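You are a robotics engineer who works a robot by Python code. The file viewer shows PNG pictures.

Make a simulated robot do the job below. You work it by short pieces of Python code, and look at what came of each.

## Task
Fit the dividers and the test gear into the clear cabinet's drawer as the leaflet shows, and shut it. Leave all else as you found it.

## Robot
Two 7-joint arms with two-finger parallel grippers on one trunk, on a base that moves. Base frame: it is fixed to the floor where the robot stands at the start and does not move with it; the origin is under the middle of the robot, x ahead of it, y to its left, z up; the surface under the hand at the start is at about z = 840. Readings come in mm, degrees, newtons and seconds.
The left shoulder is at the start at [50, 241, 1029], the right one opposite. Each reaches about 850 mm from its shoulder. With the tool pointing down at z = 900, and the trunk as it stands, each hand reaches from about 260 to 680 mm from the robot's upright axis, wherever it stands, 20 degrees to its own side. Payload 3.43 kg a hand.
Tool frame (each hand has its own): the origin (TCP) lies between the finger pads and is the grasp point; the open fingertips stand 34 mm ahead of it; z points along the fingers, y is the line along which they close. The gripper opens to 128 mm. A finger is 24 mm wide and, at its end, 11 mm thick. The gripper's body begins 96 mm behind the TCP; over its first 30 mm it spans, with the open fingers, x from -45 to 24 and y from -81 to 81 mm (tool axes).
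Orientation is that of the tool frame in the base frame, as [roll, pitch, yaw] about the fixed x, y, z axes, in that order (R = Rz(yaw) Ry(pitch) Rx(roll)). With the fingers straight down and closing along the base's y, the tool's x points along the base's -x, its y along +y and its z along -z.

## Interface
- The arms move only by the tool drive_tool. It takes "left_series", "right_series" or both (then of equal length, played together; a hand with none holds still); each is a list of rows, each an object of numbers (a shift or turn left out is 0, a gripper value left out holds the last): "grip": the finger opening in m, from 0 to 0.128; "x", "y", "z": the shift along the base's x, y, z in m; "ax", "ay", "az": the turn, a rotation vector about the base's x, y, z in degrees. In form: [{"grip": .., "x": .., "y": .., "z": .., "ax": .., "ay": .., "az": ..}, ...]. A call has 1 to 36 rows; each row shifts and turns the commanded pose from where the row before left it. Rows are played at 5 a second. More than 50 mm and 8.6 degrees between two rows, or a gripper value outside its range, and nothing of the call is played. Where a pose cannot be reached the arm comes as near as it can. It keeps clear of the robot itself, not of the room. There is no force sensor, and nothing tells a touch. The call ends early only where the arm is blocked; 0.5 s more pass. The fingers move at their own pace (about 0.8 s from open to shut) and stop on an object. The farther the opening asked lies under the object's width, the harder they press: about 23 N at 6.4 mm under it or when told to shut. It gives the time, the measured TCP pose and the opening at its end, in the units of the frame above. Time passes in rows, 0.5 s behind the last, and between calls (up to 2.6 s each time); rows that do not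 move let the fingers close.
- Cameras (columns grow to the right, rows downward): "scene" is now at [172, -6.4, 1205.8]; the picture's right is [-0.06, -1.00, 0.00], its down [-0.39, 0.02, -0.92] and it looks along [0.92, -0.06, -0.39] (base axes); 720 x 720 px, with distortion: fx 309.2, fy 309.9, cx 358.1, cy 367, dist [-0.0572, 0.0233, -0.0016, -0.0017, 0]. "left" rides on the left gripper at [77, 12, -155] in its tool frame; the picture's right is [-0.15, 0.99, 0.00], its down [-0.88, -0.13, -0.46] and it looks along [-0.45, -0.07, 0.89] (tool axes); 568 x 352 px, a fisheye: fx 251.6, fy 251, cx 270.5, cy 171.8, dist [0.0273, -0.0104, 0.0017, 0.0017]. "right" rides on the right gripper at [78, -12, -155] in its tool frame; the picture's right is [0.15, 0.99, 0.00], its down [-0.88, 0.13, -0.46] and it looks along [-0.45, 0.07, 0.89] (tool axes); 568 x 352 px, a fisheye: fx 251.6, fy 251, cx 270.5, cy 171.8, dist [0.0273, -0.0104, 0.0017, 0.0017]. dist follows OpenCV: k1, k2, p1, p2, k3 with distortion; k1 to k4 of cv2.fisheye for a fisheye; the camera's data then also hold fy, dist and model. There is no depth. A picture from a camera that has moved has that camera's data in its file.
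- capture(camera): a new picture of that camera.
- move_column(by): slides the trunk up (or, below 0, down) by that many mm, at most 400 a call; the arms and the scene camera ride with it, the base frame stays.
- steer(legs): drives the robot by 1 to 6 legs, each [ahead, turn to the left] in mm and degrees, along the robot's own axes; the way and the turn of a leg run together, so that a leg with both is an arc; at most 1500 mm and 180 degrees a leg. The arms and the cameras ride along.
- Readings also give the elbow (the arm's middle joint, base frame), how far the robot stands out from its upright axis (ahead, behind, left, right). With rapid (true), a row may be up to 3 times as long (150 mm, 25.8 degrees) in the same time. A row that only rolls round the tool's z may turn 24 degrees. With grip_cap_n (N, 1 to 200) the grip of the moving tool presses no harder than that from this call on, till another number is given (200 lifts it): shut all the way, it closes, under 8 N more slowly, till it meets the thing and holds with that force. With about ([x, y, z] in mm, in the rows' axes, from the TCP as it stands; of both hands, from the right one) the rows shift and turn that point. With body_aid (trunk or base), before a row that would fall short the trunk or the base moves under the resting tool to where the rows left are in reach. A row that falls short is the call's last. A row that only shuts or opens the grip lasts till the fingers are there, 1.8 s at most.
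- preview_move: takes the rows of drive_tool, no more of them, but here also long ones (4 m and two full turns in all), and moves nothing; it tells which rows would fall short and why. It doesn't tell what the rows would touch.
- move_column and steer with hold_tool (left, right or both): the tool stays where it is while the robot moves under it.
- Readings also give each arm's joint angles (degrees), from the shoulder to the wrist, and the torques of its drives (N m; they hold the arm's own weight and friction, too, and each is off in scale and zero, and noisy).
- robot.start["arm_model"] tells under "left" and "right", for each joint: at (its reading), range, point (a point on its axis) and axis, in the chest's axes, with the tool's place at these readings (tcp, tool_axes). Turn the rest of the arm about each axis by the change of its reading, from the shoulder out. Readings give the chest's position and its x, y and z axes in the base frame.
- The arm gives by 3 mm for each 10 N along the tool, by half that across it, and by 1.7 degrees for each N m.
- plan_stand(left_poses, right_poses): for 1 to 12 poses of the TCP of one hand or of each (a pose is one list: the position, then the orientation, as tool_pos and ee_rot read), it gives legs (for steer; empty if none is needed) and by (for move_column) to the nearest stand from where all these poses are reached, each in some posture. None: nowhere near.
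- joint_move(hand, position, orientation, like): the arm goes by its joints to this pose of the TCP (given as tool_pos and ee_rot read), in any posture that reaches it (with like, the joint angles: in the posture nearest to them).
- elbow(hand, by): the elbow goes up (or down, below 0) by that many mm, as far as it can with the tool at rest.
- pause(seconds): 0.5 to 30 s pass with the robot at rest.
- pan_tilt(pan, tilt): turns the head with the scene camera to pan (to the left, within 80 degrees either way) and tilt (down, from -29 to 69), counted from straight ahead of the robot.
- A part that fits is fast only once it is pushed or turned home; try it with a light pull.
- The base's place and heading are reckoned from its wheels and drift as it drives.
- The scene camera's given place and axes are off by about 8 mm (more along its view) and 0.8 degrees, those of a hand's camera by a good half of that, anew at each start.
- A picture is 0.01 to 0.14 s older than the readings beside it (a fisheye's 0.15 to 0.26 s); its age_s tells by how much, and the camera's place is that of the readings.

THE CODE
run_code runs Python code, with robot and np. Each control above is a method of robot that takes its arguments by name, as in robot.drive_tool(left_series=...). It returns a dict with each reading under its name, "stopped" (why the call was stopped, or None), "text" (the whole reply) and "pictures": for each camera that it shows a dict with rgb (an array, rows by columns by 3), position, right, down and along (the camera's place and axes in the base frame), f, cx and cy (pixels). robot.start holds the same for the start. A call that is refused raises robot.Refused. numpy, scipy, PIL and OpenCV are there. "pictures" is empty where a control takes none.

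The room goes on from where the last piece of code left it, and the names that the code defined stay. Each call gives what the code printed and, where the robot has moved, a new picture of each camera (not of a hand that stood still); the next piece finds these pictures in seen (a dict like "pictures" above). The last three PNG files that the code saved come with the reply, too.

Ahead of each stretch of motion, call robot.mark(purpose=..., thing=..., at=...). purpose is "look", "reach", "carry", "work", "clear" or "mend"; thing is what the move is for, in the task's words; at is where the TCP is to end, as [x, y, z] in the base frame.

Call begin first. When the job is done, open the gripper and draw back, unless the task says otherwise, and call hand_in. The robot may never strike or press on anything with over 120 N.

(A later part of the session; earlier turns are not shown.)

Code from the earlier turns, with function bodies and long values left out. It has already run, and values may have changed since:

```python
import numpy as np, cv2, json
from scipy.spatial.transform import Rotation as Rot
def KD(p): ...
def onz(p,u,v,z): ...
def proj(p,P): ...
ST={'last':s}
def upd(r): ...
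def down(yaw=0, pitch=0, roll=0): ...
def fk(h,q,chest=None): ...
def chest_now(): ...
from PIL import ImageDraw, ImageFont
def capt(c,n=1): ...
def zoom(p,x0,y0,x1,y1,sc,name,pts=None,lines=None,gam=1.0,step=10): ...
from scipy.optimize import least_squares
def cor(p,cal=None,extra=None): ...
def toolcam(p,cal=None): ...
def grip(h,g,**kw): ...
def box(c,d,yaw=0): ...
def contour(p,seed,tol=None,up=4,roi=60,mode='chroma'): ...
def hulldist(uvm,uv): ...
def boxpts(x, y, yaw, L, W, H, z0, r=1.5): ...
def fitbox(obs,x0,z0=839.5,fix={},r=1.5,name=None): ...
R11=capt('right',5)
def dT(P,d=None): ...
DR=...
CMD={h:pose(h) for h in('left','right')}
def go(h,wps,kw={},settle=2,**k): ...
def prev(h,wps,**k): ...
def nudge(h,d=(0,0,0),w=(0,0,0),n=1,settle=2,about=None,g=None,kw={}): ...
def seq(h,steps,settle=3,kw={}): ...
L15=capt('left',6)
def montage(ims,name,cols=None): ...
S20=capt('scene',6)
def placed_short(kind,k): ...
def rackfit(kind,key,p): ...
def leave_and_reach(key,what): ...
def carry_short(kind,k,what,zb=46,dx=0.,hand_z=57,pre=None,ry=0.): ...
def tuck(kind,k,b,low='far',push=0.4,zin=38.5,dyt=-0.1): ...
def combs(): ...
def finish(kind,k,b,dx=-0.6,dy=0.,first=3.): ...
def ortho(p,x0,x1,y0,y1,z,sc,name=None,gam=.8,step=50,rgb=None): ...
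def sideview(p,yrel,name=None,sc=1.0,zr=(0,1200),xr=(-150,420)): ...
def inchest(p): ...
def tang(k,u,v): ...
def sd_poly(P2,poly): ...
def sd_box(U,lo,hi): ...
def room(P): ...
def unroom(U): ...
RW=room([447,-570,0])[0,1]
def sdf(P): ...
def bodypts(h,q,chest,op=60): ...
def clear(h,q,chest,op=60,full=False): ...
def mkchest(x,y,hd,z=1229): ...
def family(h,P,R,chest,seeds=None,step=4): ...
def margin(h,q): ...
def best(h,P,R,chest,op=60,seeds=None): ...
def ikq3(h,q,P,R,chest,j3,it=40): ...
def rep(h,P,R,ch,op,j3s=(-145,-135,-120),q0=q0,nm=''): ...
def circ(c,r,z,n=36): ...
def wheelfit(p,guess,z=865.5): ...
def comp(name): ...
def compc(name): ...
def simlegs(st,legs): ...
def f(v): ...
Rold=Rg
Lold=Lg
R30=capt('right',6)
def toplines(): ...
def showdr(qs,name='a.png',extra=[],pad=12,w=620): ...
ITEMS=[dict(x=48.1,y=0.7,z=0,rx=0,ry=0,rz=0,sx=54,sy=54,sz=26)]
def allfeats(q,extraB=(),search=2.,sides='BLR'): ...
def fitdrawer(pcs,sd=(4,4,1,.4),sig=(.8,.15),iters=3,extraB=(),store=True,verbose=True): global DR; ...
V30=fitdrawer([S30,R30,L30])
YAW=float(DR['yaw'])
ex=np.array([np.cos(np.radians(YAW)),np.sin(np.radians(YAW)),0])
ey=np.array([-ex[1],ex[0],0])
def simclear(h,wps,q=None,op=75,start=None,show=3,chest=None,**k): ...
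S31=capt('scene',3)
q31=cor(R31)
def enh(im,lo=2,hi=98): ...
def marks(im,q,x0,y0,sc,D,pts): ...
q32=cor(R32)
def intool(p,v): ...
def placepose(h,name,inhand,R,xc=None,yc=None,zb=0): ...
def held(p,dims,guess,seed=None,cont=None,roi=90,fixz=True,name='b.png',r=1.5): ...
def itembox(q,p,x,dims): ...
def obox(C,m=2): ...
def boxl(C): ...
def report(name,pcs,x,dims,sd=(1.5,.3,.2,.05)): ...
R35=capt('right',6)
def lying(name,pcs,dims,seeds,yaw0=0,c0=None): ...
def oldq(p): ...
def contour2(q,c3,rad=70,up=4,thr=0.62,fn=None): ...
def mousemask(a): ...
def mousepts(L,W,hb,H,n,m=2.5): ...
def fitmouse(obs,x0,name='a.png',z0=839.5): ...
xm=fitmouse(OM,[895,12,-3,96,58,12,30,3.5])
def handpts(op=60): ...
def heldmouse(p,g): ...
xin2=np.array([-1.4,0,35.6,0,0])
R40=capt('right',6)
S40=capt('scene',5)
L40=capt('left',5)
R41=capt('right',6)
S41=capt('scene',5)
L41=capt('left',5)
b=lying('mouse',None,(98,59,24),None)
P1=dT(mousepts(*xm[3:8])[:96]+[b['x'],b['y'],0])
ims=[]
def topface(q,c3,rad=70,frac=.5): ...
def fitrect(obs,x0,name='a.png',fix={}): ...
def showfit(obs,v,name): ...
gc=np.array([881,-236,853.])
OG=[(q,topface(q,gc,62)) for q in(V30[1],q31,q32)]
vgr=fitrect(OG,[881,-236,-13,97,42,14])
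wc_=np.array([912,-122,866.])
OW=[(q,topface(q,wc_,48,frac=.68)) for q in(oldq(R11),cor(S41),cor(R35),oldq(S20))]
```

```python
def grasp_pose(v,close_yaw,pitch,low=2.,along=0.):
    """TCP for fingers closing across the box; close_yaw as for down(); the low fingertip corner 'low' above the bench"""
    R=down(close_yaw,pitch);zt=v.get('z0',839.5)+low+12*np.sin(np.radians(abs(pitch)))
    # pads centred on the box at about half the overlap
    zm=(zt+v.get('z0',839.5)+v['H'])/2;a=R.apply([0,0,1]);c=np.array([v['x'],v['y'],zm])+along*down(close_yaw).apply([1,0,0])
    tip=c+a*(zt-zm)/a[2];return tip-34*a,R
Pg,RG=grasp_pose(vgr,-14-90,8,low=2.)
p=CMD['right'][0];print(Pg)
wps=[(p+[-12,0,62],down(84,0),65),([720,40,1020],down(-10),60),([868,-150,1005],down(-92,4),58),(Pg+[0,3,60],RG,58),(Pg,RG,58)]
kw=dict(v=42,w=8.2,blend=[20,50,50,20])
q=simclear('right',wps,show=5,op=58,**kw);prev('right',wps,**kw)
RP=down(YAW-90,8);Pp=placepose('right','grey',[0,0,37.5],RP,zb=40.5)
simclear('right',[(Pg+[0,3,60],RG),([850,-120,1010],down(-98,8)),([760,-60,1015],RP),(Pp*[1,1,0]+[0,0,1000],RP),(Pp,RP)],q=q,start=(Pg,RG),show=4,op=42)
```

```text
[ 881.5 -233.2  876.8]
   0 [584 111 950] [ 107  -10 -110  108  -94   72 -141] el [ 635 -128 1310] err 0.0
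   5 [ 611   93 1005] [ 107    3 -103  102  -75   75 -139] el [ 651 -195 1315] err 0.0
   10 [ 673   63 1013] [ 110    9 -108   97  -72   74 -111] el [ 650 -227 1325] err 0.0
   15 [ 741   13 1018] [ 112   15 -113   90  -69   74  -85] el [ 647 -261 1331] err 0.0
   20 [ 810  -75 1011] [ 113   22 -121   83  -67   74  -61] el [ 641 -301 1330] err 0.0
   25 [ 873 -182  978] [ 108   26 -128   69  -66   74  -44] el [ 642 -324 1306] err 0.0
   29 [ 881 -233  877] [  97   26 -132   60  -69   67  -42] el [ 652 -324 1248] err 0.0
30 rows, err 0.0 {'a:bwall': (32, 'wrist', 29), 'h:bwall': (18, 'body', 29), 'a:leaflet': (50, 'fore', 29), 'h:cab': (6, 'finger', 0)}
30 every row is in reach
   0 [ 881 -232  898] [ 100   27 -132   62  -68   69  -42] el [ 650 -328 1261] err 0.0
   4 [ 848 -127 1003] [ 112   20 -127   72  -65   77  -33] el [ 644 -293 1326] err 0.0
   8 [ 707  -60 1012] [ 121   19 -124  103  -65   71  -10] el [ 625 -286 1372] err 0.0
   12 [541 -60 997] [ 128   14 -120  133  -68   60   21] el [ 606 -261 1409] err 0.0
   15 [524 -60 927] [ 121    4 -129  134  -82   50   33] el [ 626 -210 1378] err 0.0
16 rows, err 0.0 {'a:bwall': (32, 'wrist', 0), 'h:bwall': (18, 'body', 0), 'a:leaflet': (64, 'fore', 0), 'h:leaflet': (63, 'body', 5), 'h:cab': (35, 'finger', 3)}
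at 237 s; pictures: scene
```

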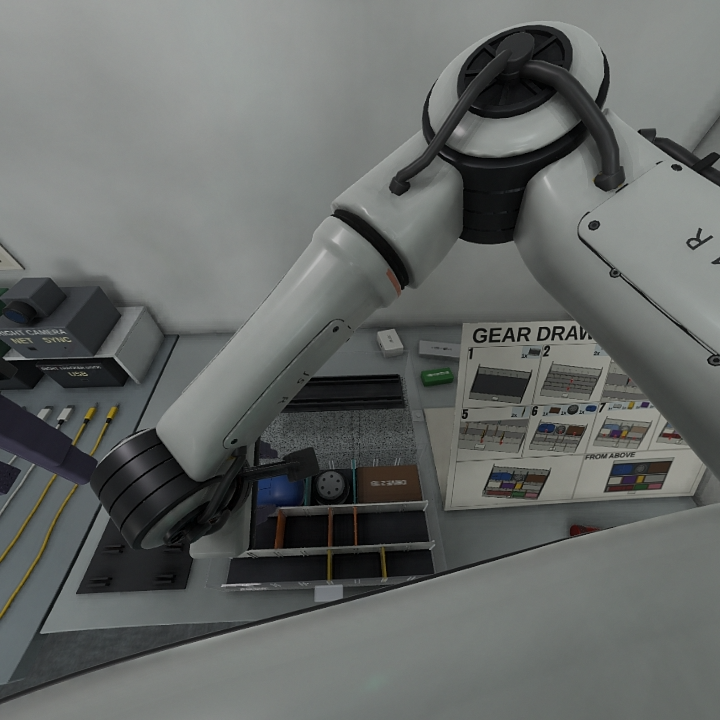

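```python
robot.mark(purpose='reach',thing='grey USB hub',at=Pg.tolist())
wps[-1]=(Pg+[0,0,0.7],RG,58)
r=go('right',wps,settle=3,**kw);print(r['right_joint angles'],r['chest position'],r['stopped'])
R42=capt('right',6);S42=capt('scene',5);q42=cor(R42)
print({k[0][0]+':'+k[1]:(int(v[0]),str(v[1])) for k,v in clear('right',np.array(r['right_joint angles']),chest_now(),58,True).items() if v[0]<80})
vg2=fitrect([(q42,topface(q42,gc,62))],[880.5,-237.3,-14,97.8,41.1,12.5],fix=dict(H=12.5),name='a.png');c42=intool(R42,vg2)
b=ITEMS[-1];zoom(cor(S42),220,440,440,600,5,'b.png',gam=.7)
```

```text
right cmd [ 881.5 -233.2  877.5] read-cmd [-1.  -0.8 -1.8] [-0.17, 0.14, 0.29] open 57.5 elbow [649.8, -333.7, 1234.5] t 243.7
[93.7, 28.4, -124.5, 60.5, -75.3, 69.9, -40.9] [278.5, -1.8, 1228.6] None
{'a:bwall': (32, 'wrist'), 'h:bwall': (18, 'body'), 'a:leaflet': (42, 'fore'), 'h:cab': (61, 'body')}
{'x': 880.5, 'y': -238.2, 'yaw': -13.4, 'L': 99.6, 'W': 41.6, 'H': 12.5, 'z0': 839.5} res 11.58
bottom centre in tool [ 1.1  1.9 36. ] long axis [ 1.  -0.  -0.1]
at 244 s; pictures: scene, right, a.png, b.png
```

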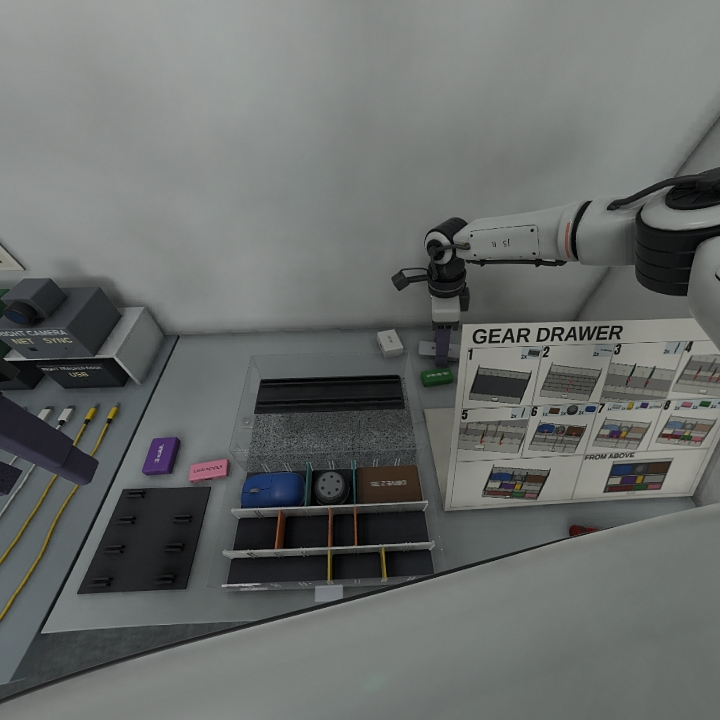

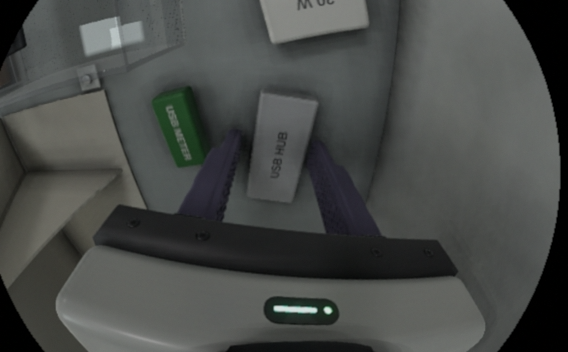

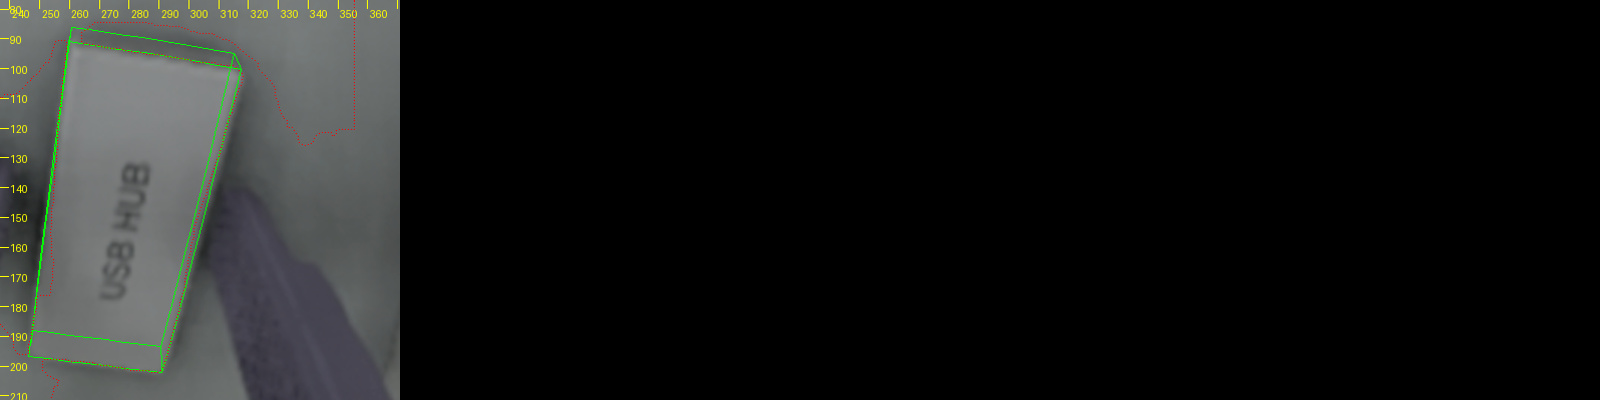

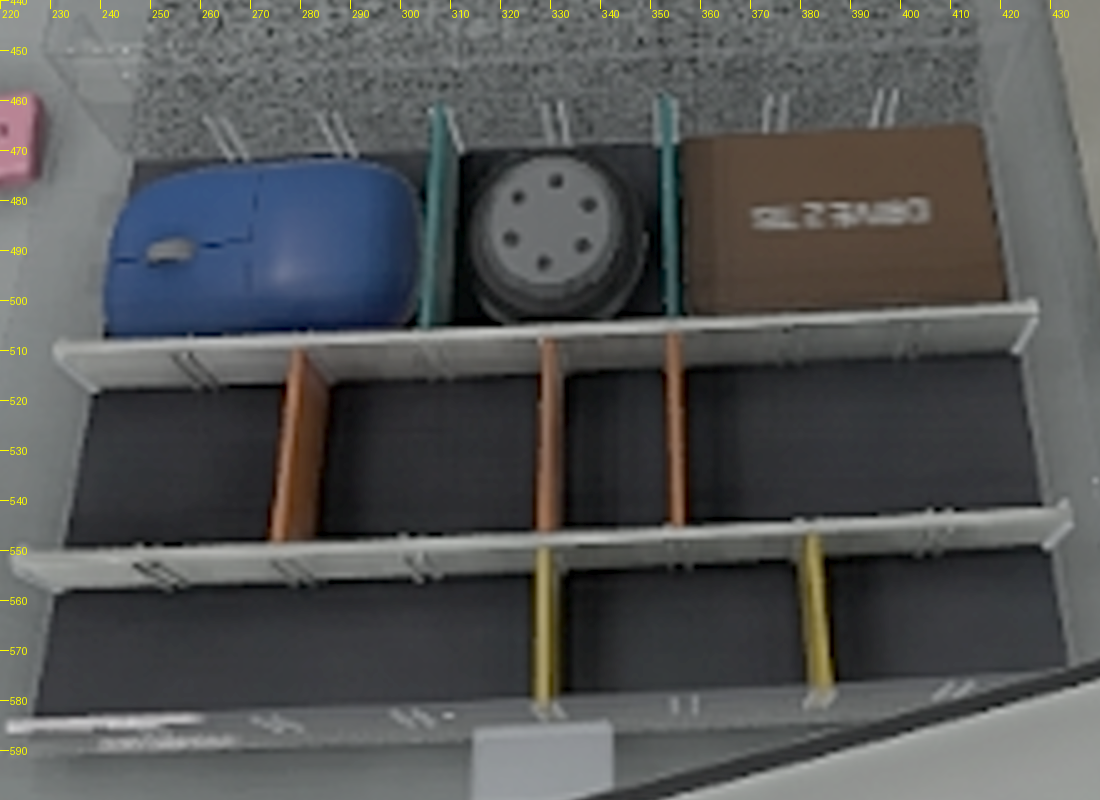

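```python
ty=RG.apply([0,1,0])
r=nudge('right',1.4*ty+[0,0,0.5],g=0,settle=0)
R43=capt('right',5);dz=r['right_tool_pos'][2]-R42['tp'][2]
xin=np.array([c42[0],0,c42[2]+dz,0,8.]);GD=(99.5,r['right_opening'],12.5);print(xin,GD)
def toolbox(x,dims):
    C=np.array([[a*dims[0]/2,b*dims[1]/2,c] for c in(0,-dims[2]) for a,b in((1,1),(1,-1),(-1,-1),(-1,1))]);return Rot.from_euler('zy',x[3:5],degrees=True).apply(C)+x[:3]
def showheld(ps,x,dims,name='b.png'):
    ims=[]
    for p_ in ps:
        q=toolcam(p_);C=toolbox(x,dims);uv=proj(q,C);c=(uv.min(0)+uv.max(0))/2;s=max(uv.max(0)-uv.min(0))/2+10
        ims.append(zoom(q,c[0]-s,c[1]-s,c[0]+s,c[1]+s,280/s,None,gam=.7,lines=boxl(C)).resize((560,560)))
    montage(ims,name,len(ims))
RP=down(YAW-90,8);Pp=placepose('right','grey',xin[:3],RP,zb=41)
robot.mark(purpose='carry',thing='grey USB hub, to the right of the middle row',at=Pp.tolist())
p=CMD['right'][0]
wps=[(p+[-2,3,60],RG),([850,-120,1008],down(-98,8)),([760,-62,1012],RP),(Pp*[1,1,0]+[10,0,1000],RP),(Pp+[0,0,14],RP)]
r=go('right',wps,v=34,blend=[20,50,50,30],settle=3);print(r['right_joint angles'],r['chest position'],r['stopped'])
R44=capt('right',6);S44=capt('scene',5);L44=capt('left',5)
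showheld([R43,R44],xin,GD)
V,D=report('grey',[R44,S44,L44],xin,GD)
```

```text
right cmd [ 882.9 -233.6  878. ] read-cmd [-0.8 -1.4 -0.8] [-0.17, -0.26, 0.14] open 42.3 elbow [649.8, -333.7, 1234.5] t 245.1
[ 1.1  0.  37.5  0.   8. ] (99.5, 42.3, 12.5)
right cmd [523.6 -60.9 942.2] read-cmd [-0.  -1.  -0.3] [-0.0, 0.0, 0.23] open 42.3 elbow [644.3, -246.9, 1343.4] t 249.6
[113.9, 11.9, -120.5, 134.8, -84.3, 62.7, 33.4] [277.8, -0.8, 1226.7] None
drawer [544.94, 25.19, 849.82, -3.21] shift [0.47, -0.1, -0.02, 0.02]
   right 55 0.32 [0.35, 1.23, -0.17, 0.11, 0.04, -0.17]
   scene 23 0.17 [-0.6, -0.06, 0.91, 0.07, 0.09, 0.06]
   left 71 0.35 [0.11, -0.01, -0.33, 0.03, -0.05, -0.02]
bottom centre [-18.1 -90.5  54.1] compartment centre [-16.  -91.4] tool x yaw in drawer 90.1
gaps to walls: bottom x 2.6 6.8 y 4.7 2.9 | all x 2.6 6.8 y 4.7 2.9 | bottom z 54.0..54.2
 fingertip -1 [[-39.2, -103.0, 59.4], [-39.2, -79.3, 56.1], [-50.2, -103.0, 59.4], [-50.2, -79.3, 56.1]]
 fingertip 1 [[3.1, -102.9, 59.4], [3.1, -79.2, 56.1], [14.1, -102.9, 59.4], [14.1, -79.2, 56.1]]
at 250 s; pictures: scene, right, b.png, a.png
```

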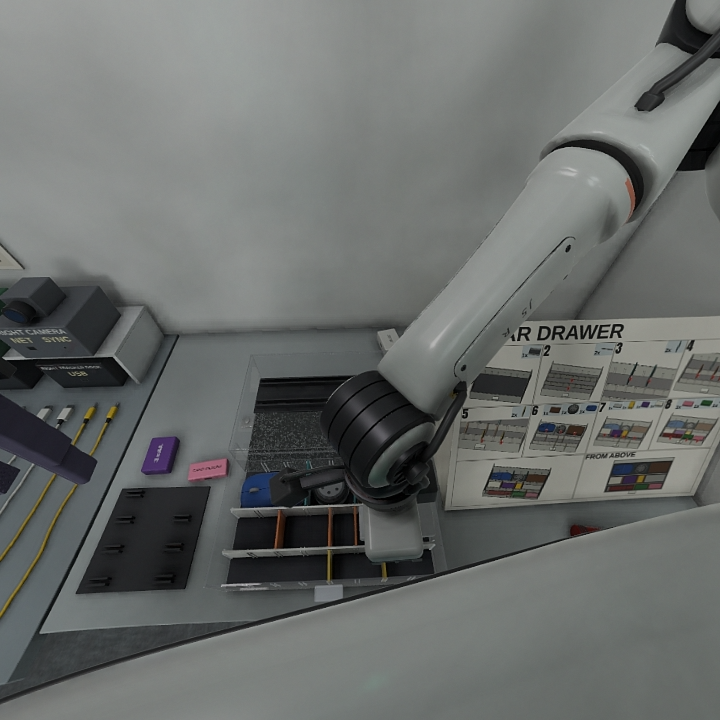

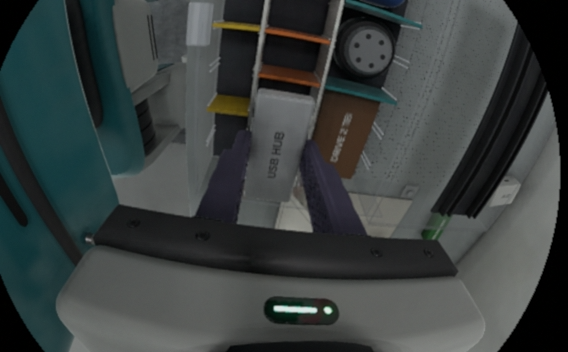

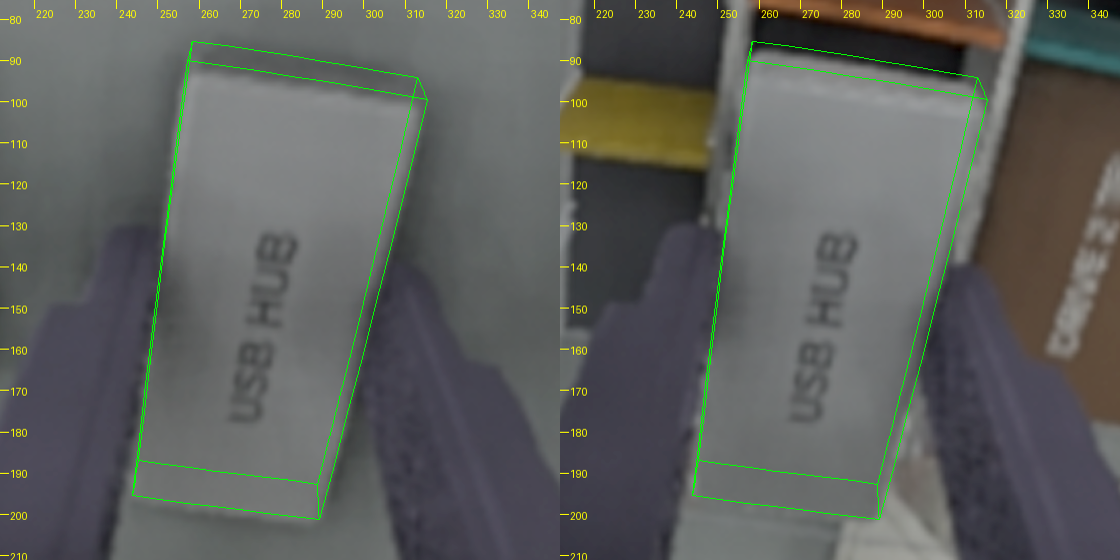

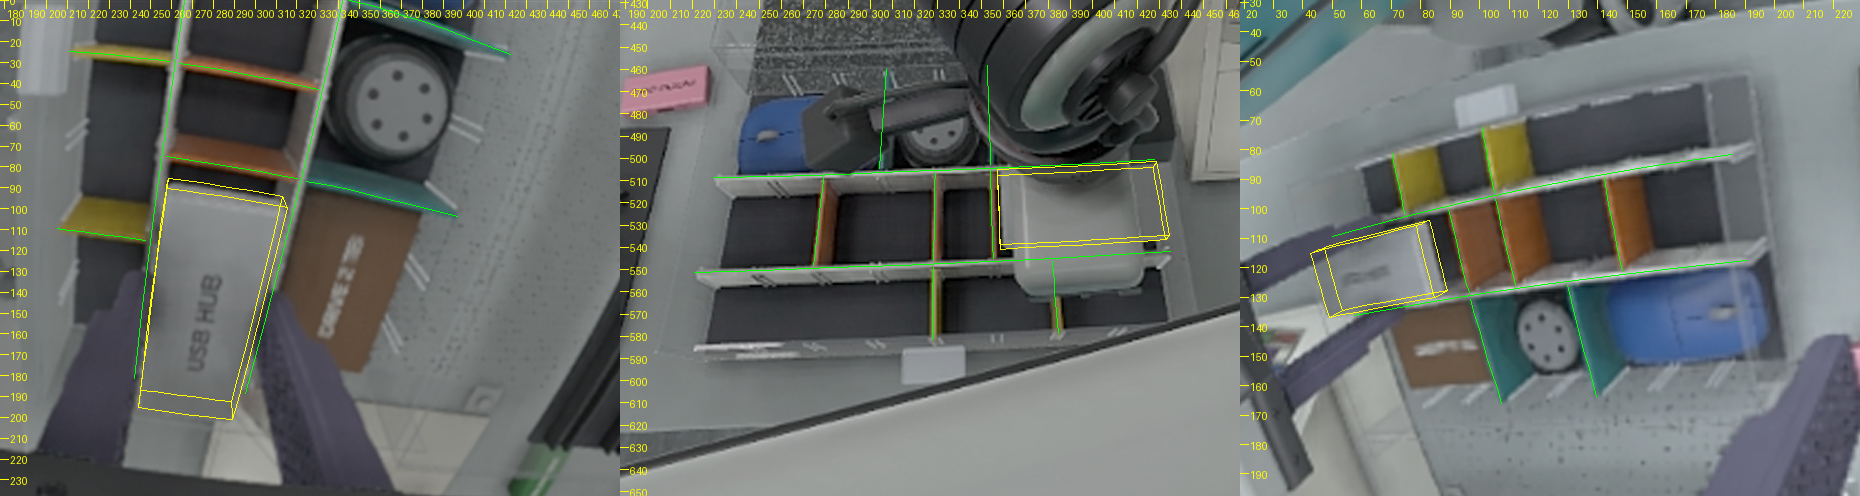

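```python
xin=np.array([0.3,-0.2,37.2,0,8.]);GD=(98.8,42.3,12.5)
r=seq('right',[([1.5,0,-6],[0,0,0],None,1),([0.6,0,-5],[0,0,0],None,1),([0,0,-2.8],[0,0,0],None,1)],settle=3)
R45=capt('right',6);S45=capt('scene',5);L45=capt('left',5)
V,D=report('grey',[R45,S45,L45],xin,GD)
```

```text
right cmd [525.7 -61.  928.4] read-cmd [-0.5 -0.2 -1.7] [-0.1, 0.01, 0.23] open 42.3 elbow [647.4, -244.8, 1333.4] t 250.9
drawer [545.26, 25.09, 849.76, -3.21] shift [0.32, -0.08, -0.07, 0.01]
   right 52 0.30 [0.15, 1.02, 1.0, 0.09, 0.07, -0.06]
   scene 23 0.22 [-0.49, -0.1, 0.92, 0.06, 0.07, 0.07]
   left 68 0.32 [0.25, -0.03, -0.29, 0.03, -0.08, -0.04]
bottom centre [-16.2 -90.7  41. ] compartment centre [-16.  -91.4] tool x yaw in drawer 90.1
gaps to walls: bottom x 4.5 4.9 y 4.9 3.5 | all x 4.5 4.9 y 4.9 3.5 | bottom z 41.0..41.0
 fingertip -1 [[-37.1, -102.5, 45.9], [-37.2, -78.7, 42.6], [-48.1, -102.5, 45.9], [-48.2, -78.7, 42.6]]
 fingertip 1 [[5.2, -102.4, 45.9], [5.1, -78.7, 42.6], [16.2, -102.4, 45.9], [16.1, -78.6, 42.6]]
at 251 s; pictures: scene, right, a.png
```

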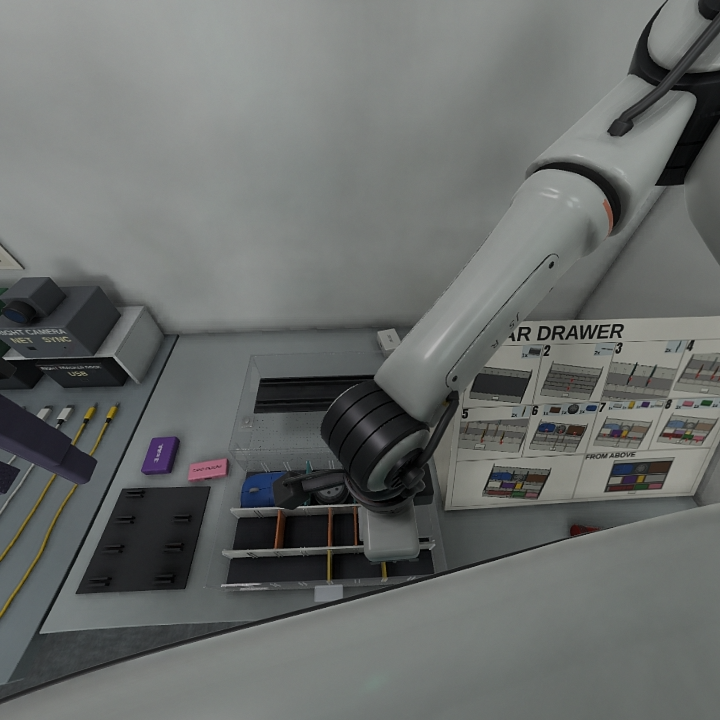

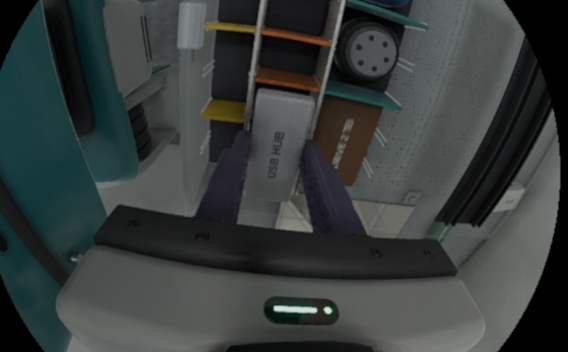

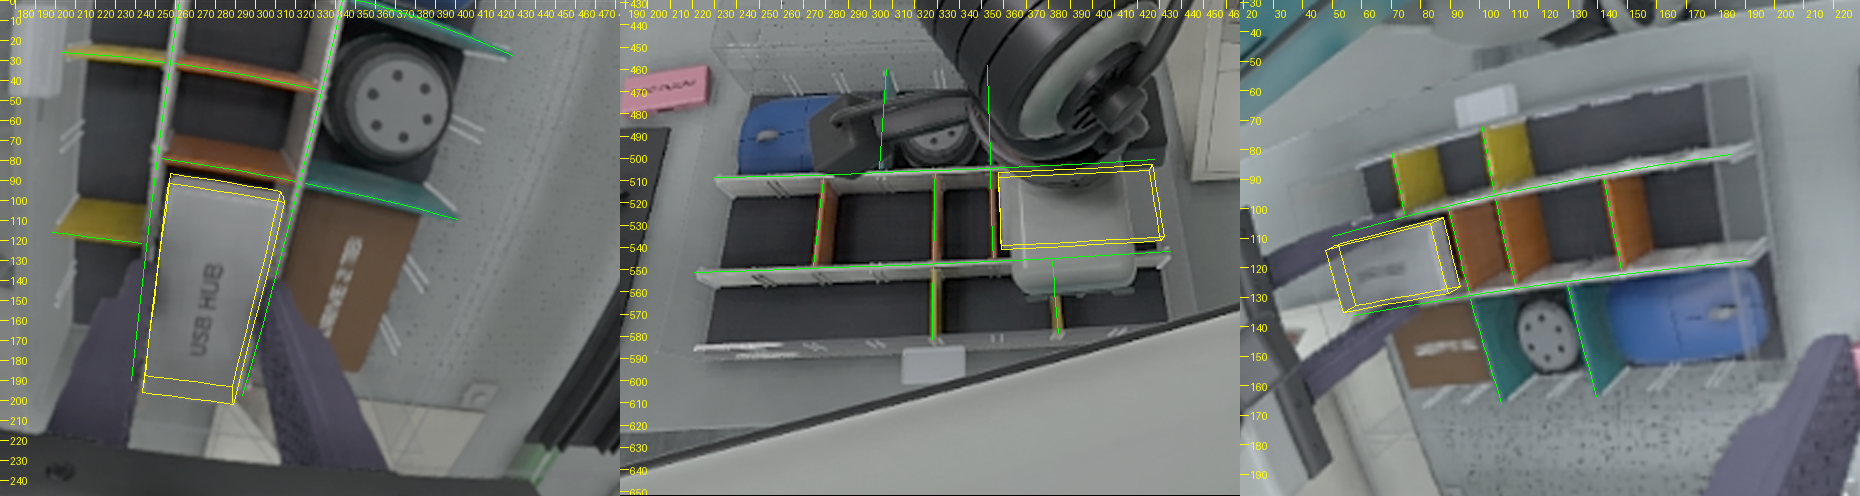

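```python
grip('right',52)
r=upd(robot.drive_tool(right_series=[dict(x=0.)]))
R46=capt('right',6);S46=capt('scene',5);L46=capt('left',5)
def showlying(name,dims,pcs,fname='a.png'):
    b=lying(name,None,dims,None);c=dT([b['x'],b['y'],dims[2]/2])[0];ims=[]
    for p_ in pcs:
        q=cor(p_);u,v=proj(q,c)[0];s=q['f']*(max(dims)/2+28)/np.linalg.norm(c-q['position']);ims.append(zoom(q,u-s,v-s,u+s,v+s,280/s,None,gam=.7,lines=[box(c,[dims[1],dims[0],dims[2]],DR['yaw'])[1]]).resize((560,560)))
    montage(ims,fname,3);return b
b=showlying('grey',(98.8,42.3,12.5),[R46,L46])
# the yellow box, from all views so far
yc=np.array([820,-548,850.])
def ymask(a): return (a[...,0]+a[...,1])/2-a[...,2]>0.28*(a[...,0]+a[...,1])/2
ims=[]
for q in(oldq(L15),V30[2],cor(L46),cor(L41),V30[1],q31,oldq(Lold),oldq(Rold)):
    u,v=proj(q,yc)[0];s=q['f']*60/np.linalg.norm(yc-q['position']);ims.append(zoom(q,u-s,v-s,u+s,v+s,200/s,None,gam=.7).resize((400,400)))
montage(ims,'b.png',4)
```

```text
right opening 52.2 [525.2, -61.2, 926.7] None
at 252 s; pictures: scene, right, a.png, b.png
```

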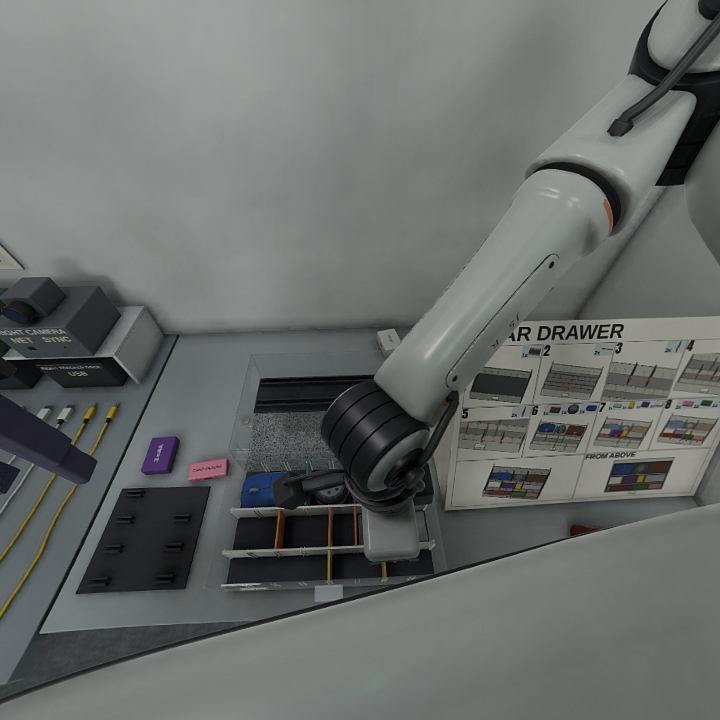

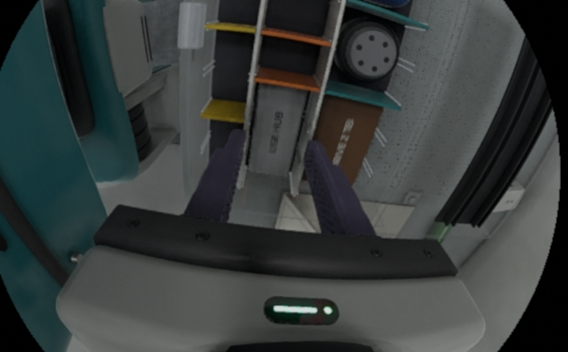

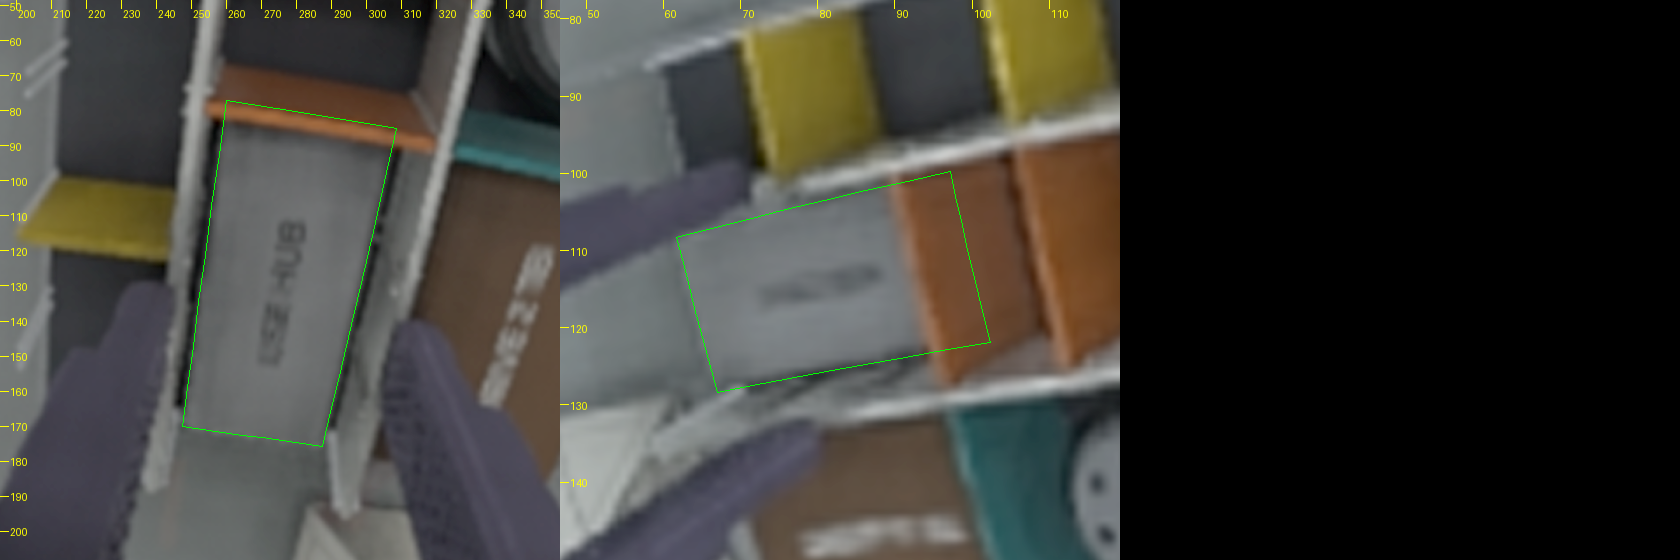

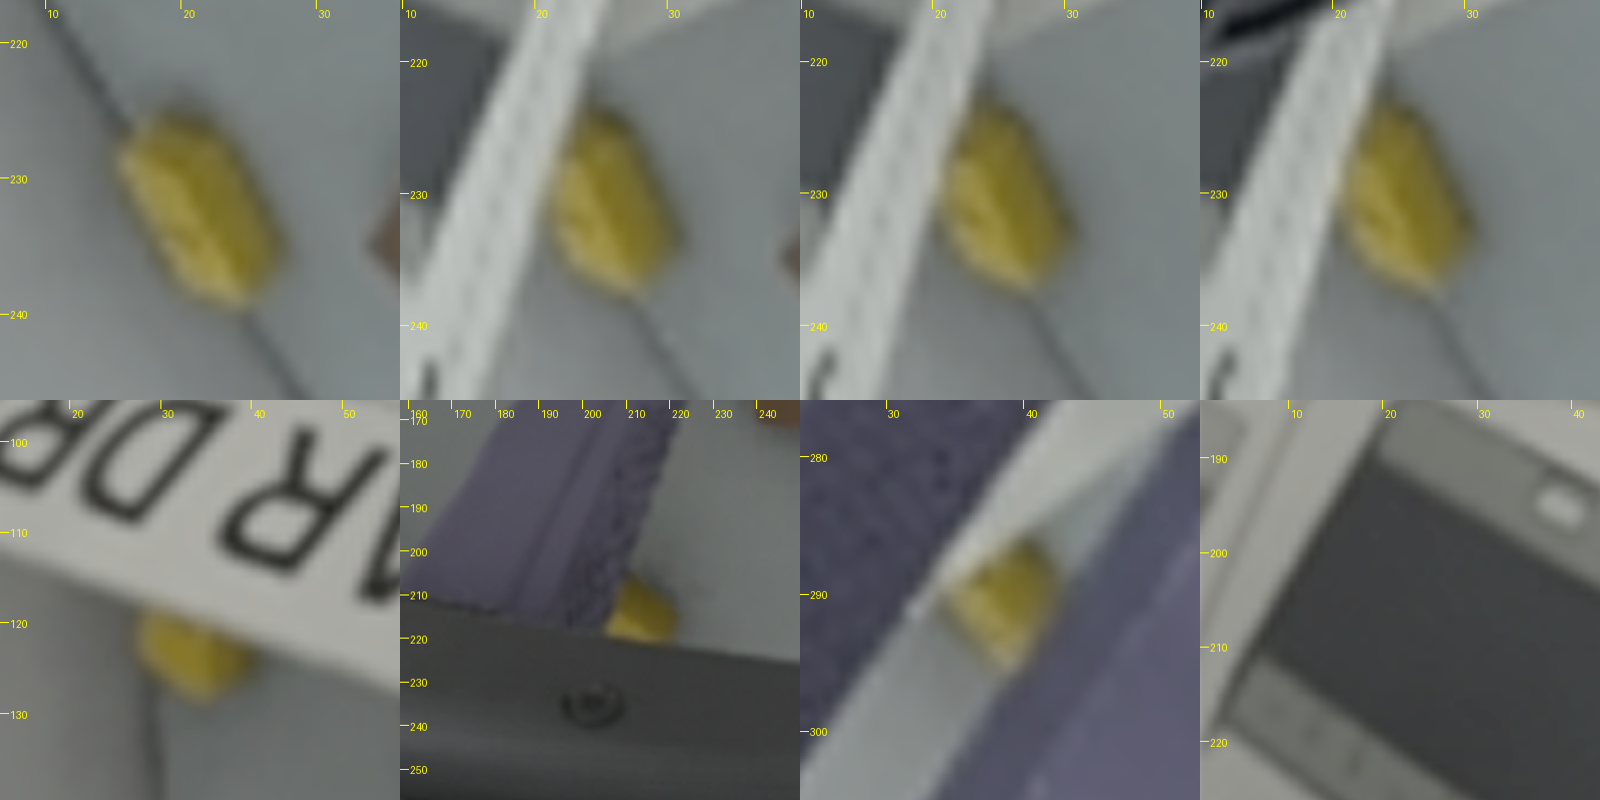

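```python
ITEMS.append(b)
a1,a2=onz(q31,209,206.5,839.5),onz(q31,221.5,214,839.5);a3,a4=onz(q31,209,215,861),onz(q31,219,220.5,861);print(a1,a2,np.degrees(np.arctan2(*(a2-a1)[1::-1])),a3,a4,np.degrees(np.arctan2(*(a4-a3)[1::-1])))
vy=dict(x=821.,y=-549.,yaw=-14,L=25,W=42,H=21,z0=839.5)
Py,RY=grasp_pose(vy,-104,22,low=2.5);az=RY.apply([0,0,1]);Hy=Py-az*58+[0,8,0];print(Py,Hy)
p=CMD['right'][0]
wps=[(p+[3,3,78],RP,54),([815,-70,1022],down(-96,12),58),([835,-330,1005],down(-102,20),60),(Hy,RY,60)]
kw=dict(v=40,blend=[25,60,60])
q=simclear('right',wps,show=4,op=60,**kw);prev('right',wps,**kw)
ch=chest_now();rep('right',Hy,RY,ch,60,q0=q);rep('right',Py,RY,ch,60,q0=q)
```

```text
[ 823.7 -545.4  839.5] [ 843.2 -547.7  839.5] -6.6528792079410675 [ 826.5 -540.9  861. ] [ 840.9 -542.   861. ] -4.509619774777054
[ 823.4 -539.4  878. ] [ 828.7 -510.3  931.8]
   0 [526 -60 948] [ 115   13 -120  134  -83   63   32] el [ 642 -253 1346] err 0.0
   4 [ 630  -62 1012] [ 119   22 -116  118  -70   75    7] el [ 628 -301 1361] err 0.0
   8 [ 784  -73 1020] [ 112   18 -118   84  -70   84  -20] el [ 645 -277 1332] err 0.0
   12 [ 825 -202 1013] [ 113   29 -124   81  -74   86  -31] el [ 631 -341 1324] err 0.0
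   16 [ 834 -359  992] [ 114   44 -132   79  -82   85  -43] el [ 598 -411 1308] err 0.0
   20 [ 829 -497  937] [ 107   53 -136   67  -86   76  -58] el [ 575 -449 1272] err 0.0
   21 [ 829 -510  932] [ 106   53 -136   65  -86   75  -60] el [ 575 -451 1268] err 0.0
22 rows, err 0.0 {'a:rwall': (53, 'elbow', 21), 'h:rwall': (47, 'finger', 21), 'a:bwall': (58, 'wrist', 21), 'h:bwall': (49, 'body', 21), 'a:leaflet': (56, 'fore', 21), 'h:leaflet': (54, 'body', 11), 'h:cab': (40, 'finger', 5)}
22 every row is in reach
    -145 err 0 [ 110   51 -145   65  -81   72  -60] el [ 580 -442 1282] {'h:rwall': (47, 'finger'), 'a:bwall': (58, 'wrist'), 'h:bwall': (49, 'body')}
    -135 err 0 [ 106   54 -135   65  -87   76  -60] el [ 574 -452 1266] {'a:rwall': (52, 'elbow'), 'h:rwall': (47, 'finger'), 'a:bwall': (58, 'wrist'), 'h:bwall': (49, 'body'), 'a:leaflet': (56, 'fore')}
    -120 err 0 [  98   57 -120   65  -96   82  -60] el [ 566 -462 1243] {'a:rwall': (42, 'elbow'), 'h:rwall': (47, 'finger'), 'a:bwall': (58, 'wrist'), 'h:bwall': (49, 'body'), 'a:leaflet': (45, 'fore')}
    -145 err 0 [ 101   50 -145   59  -79   65  -64] el [ 587 -440 1251] {'h:rwall': (18, 'finger'), 'h:bwall': (52, 'body'), 'a:leaflet': (25, 'fore'), 'h:leaflet': (58, 'body')}
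    -135 err 0 [  97   53 -135   59  -86   69  -63] el [ 579 -450 1238] {'a:rwall': (55, 'elbow'), 'h:rwall': (18, 'finger'), 'h:bwall': (52, 'body'), 'a:leaflet': (18, 'fore'), 'h:leaflet': (58, 'body')}
    -120 err 0 [  90   56 -120   59  -95   74  -63] el [ 570 -459 1218] {'a:rwall': (45, 'elbow'), 'h:rwall': (18, 'finger'), 'h:bwall': (52, 'body'), 'a:leaflet': (7, 'fore'), 'h:leaflet': (58, 'body')}
at 252 s; pictures: scene
```

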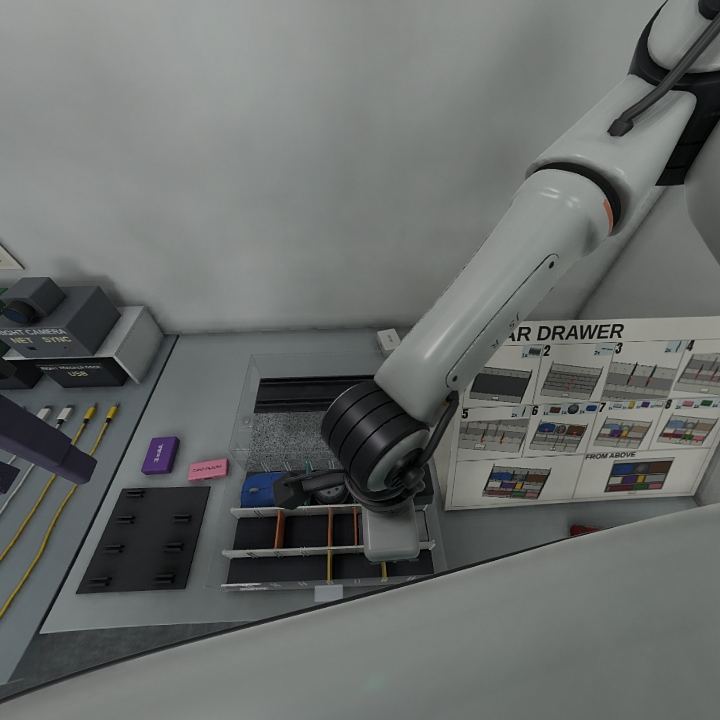

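```python
vy=dict(x=821.,y=-555.,yaw=-7,L=25,W=42,H=21,z0=839.5)
Py,RY=grasp_pose(vy,-97,20,low=2.5);az=RY.apply([0,0,1]);Hy=Py-az*58+[0,8,0]
robot.mark(purpose='reach',thing='small yellow box',at=Py.tolist())
wps=[(p+[3,3,78],RP,54),([815,-70,1022],down(-95,12),58),([835,-330,1005],down(-97,18),60),(Hy,RY,60)]
r=go('right',wps,settle=3,**kw);print(r['right_joint angles'],r['chest position'],r['stopped'])
R47=capt('right',6);S47=capt('scene',5);L47=capt('left',5);q47=cor(R47)
print({k[0][0]+':'+k[1]:(int(v[0]),str(v[1])) for k,v in clear('right',np.array(r['right_joint angles']),chest_now(),60,True).items() if v[0]<80})
cy_=contour2(q47,yc+[0,-6,0],rad=45,fn=ymask)
vy=fitbox([(q47,cy_),(oldq(L15),contour(L15,(22,231),roi=25))],[821,-555,-7,25,42,21],name='b.png')
zoom(q47,140,20,420,240,4.5,'a.png',gam=.7,lines=[unroom([[x_,RW,839.5] for x_ in(150,420)])]+box([vy['x'],vy['y'],839.5+vy['H']/2],[vy['W'],vy['L'],vy['H']],vy['yaw']))
```

```text
right cmd [ 824.5 -518.4  932.6] read-cmd [1.1 1.9 0.2] [0.02, 0.19, 0.03] open 59.8 elbow [550.4, -476.1, 1252.7] t 257.1
[100.6, 60.3, -122.5, 68.9, -95.4, 77.9, -66.5] [277.9, -1.1, 1229.5] None
{'a:rwall': (29, 'elbow'), 'h:rwall': (47, 'finger'), 'a:bwall': (72, 'wrist'), 'h:bwall': (62, 'body'), 'a:leaflet': (45, 'fore'), 'h:leaflet': (65, 'body')}
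{'x': 821.0, 'y': -553.9, 'yaw': -16.8, 'L': 29.1, 'W': 43.8, 'H': 21.9, 'z0': 839.5} med res 0.20
at 257 s; pictures: scene, right, b.png, a.png
```

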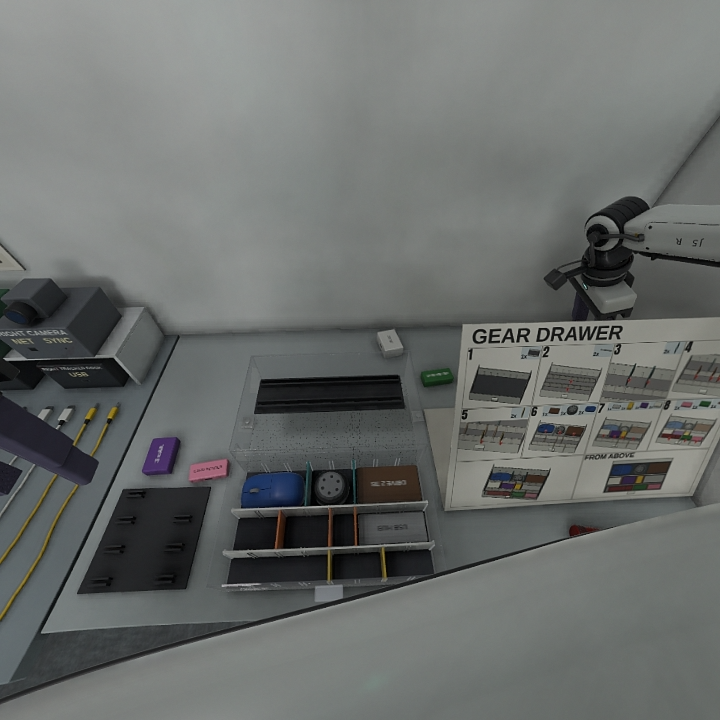

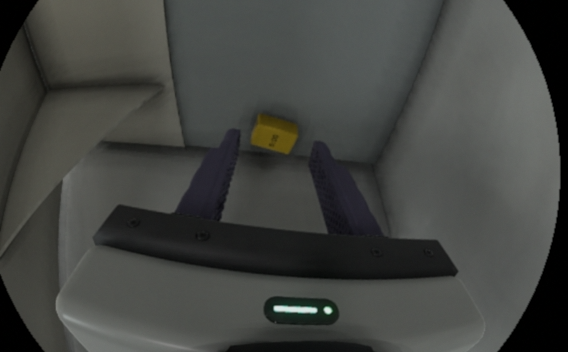

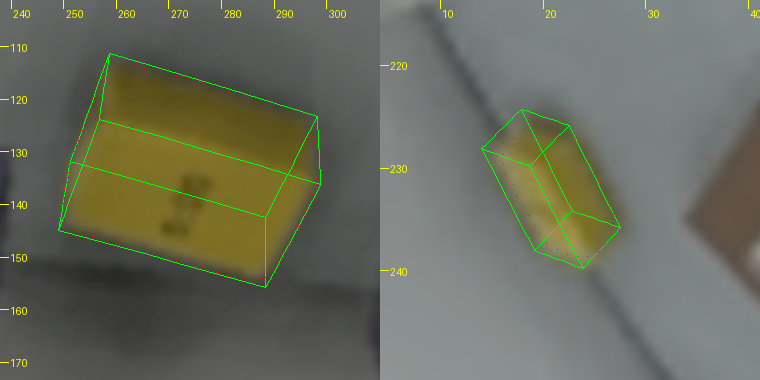

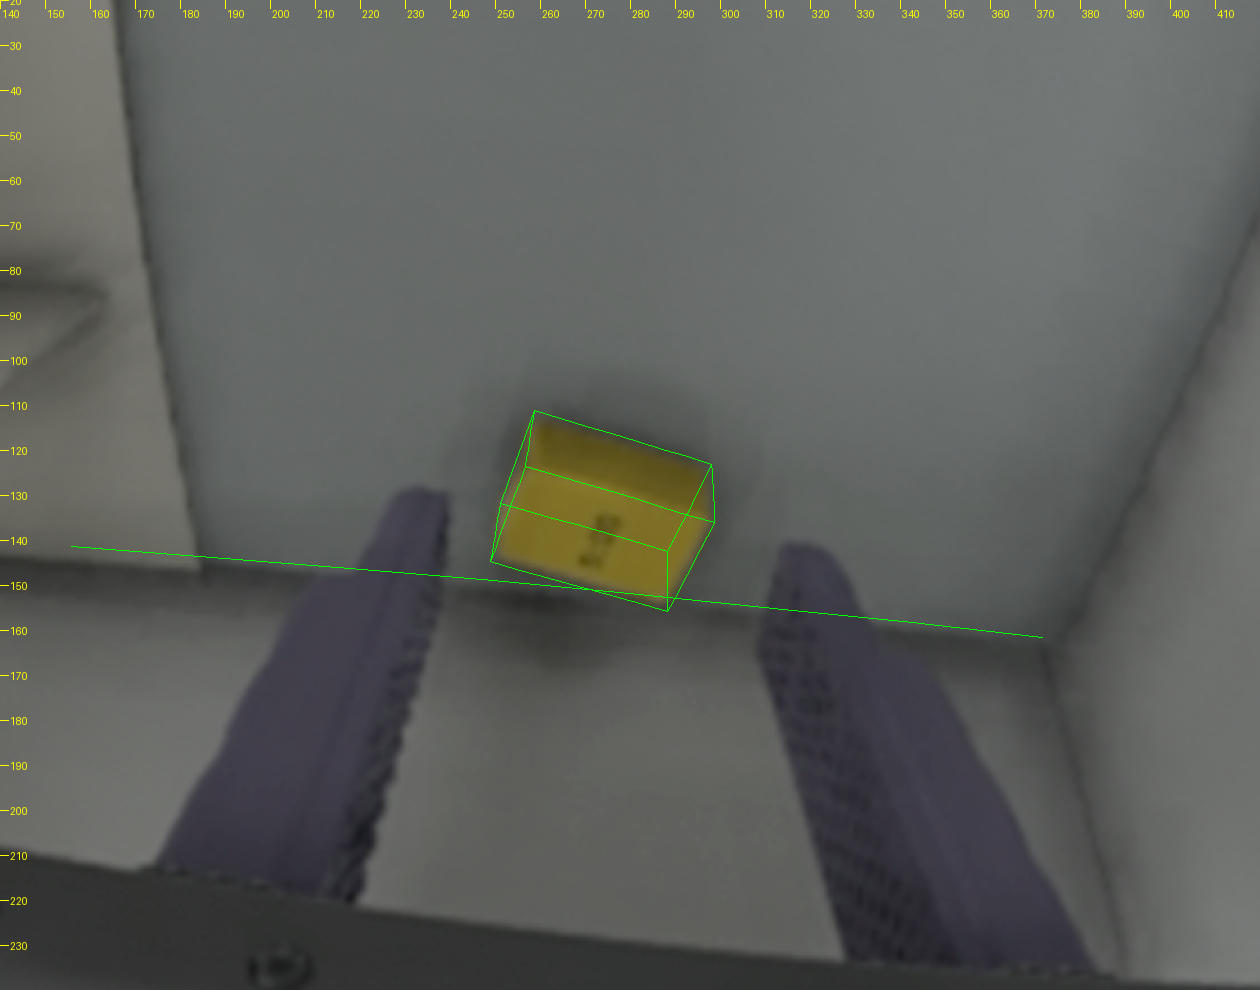

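```python
def ymask2(a): 
    y=(a[...,0]+a[...,1])/2-a[...,2];return y>0.42*np.percentile(y,97)
vy=fitbox([(q47,contour2(q47,yc+[0,-6,0],rad=45,fn=ymask2)),(oldq(L15),contour2(oldq(L15),yc+[0,-4,0],rad=60,fn=ymask2))],[821,-555,-16,25,42,21],name='b.png')
qn=np.array(ST['last']['right_joint angles']);ch=chest_now()
for pt in(14,17,20):
    Py,RY=grasp_pose(vy,vy['yaw']-90,pt,low=5);print(pt,Py);rep('right',Py,RY,ch,58,q0=qn,j3s=(-142,-132,-122))
for j3 in(-135,-144): print(j3,fk('right',ikq3('right',qn,*CMD['right'],ch,j3)[0],ch)[2][3])
```

```text
{'x': 821.0, 'y': -554.8, 'yaw': -16.9, 'L': 27.2, 'W': 42.4, 'H': 20.4, 'z0': 839.5} med res 0.16
14 [ 823.  -548.4  880.4]
    -142 err 0 [ 100   54 -142   54  -71   64  -71] el [ 576 -453 1248] {'a:rwall': (36, 'wrist'), 'h:rwall': (5, 'body'), 'h:bwall': (53, 'body'), 'a:leaflet': (26, 'fore'), 'h:leaflet': (56, 'body')}
    -132 err 0 [  96   56 -132   54  -78   67  -70] el [ 569 -461 1236] {'a:rwall': (36, 'wrist'), 'h:rwall': (5, 'body'), 'h:bwall': (53, 'body'), 'a:leaflet': (21, 'fore'), 'h:leaflet': (56, 'body')}
    -122 err 0 [  92   58 -122   54  -84   71  -70] el [ 563 -466 1224] {'a:rwall': (36, 'wrist'), 'h:rwall': (5, 'body'), 'h:bwall': (53, 'body'), 'a:leaflet': (15, 'fore'), 'h:leaflet': (56, 'body')}
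17 [ 823.4 -547.   880.5]
    -142 err 0 [ 100   53 -142   55  -74   65  -68] el [ 580 -449 1248] {'a:rwall': (46, 'wrist'), 'h:rwall': (11, 'finger'), 'h:bwall': (51, 'body'), 'a:leaflet': (27, 'fore'), 'h:leaflet': (57, 'body')}
    -132 err 0 [  96   55 -132   55  -81   68  -67] el [ 573 -457 1236] {'a:rwall': (46, 'wrist'), 'h:rwall': (11, 'finger'), 'h:bwall': (51, 'body'), 'a:leaflet': (21, 'fore'), 'h:leaflet': (57, 'body')}
    -122 err 0 [  91   57 -122   55  -88   72  -67] el [ 567 -462 1223] {'a:rwall': (42, 'elbow'), 'h:rwall': (11, 'finger'), 'h:bwall': (51, 'body'), 'a:leaflet': (14, 'fore'), 'h:leaflet': (57, 'body')}
20 [ 823.8 -545.6  880.6]
    -142 err 0 [  99   51 -142   55  -77   66  -65] el [ 585 -444 1247] {'a:rwall': (57, 'wrist'), 'h:rwall': (11, 'finger'), 'a:bwall': (59, 'wrist'), 'h:bwall': (49, 'body'), 'a:leaflet': (27, 'fore'), 'h:leaflet': (59, 'body')}
    -132 err 0 [  96   54 -132   55  -84   69  -64] el [ 578 -452 1235] {'a:rwall': (53, 'elbow'), 'h:rwall': (11, 'finger'), 'a:bwall': (59, 'wrist'), 'h:bwall': (49, 'body'), 'a:leaflet': (20, 'fore'), 'h:leaflet': (59, 'body')}
    -122 err 0 [  91   56 -122   55  -90   73  -64] el [ 572 -458 1222] {'a:rwall': (46, 'elbow'), 'h:rwall': (11, 'finger'), 'a:bwall': (59, 'wrist'), 'h:bwall': (49, 'body'), 'a:leaflet': (12, 'fore'), 'h:leaflet': (59, 'body')}
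-135 [ 558.  -467.2 1269.1]
-144 [ 563.8 -458.9 1283.8]
at 257 s; pictures: b.png
```

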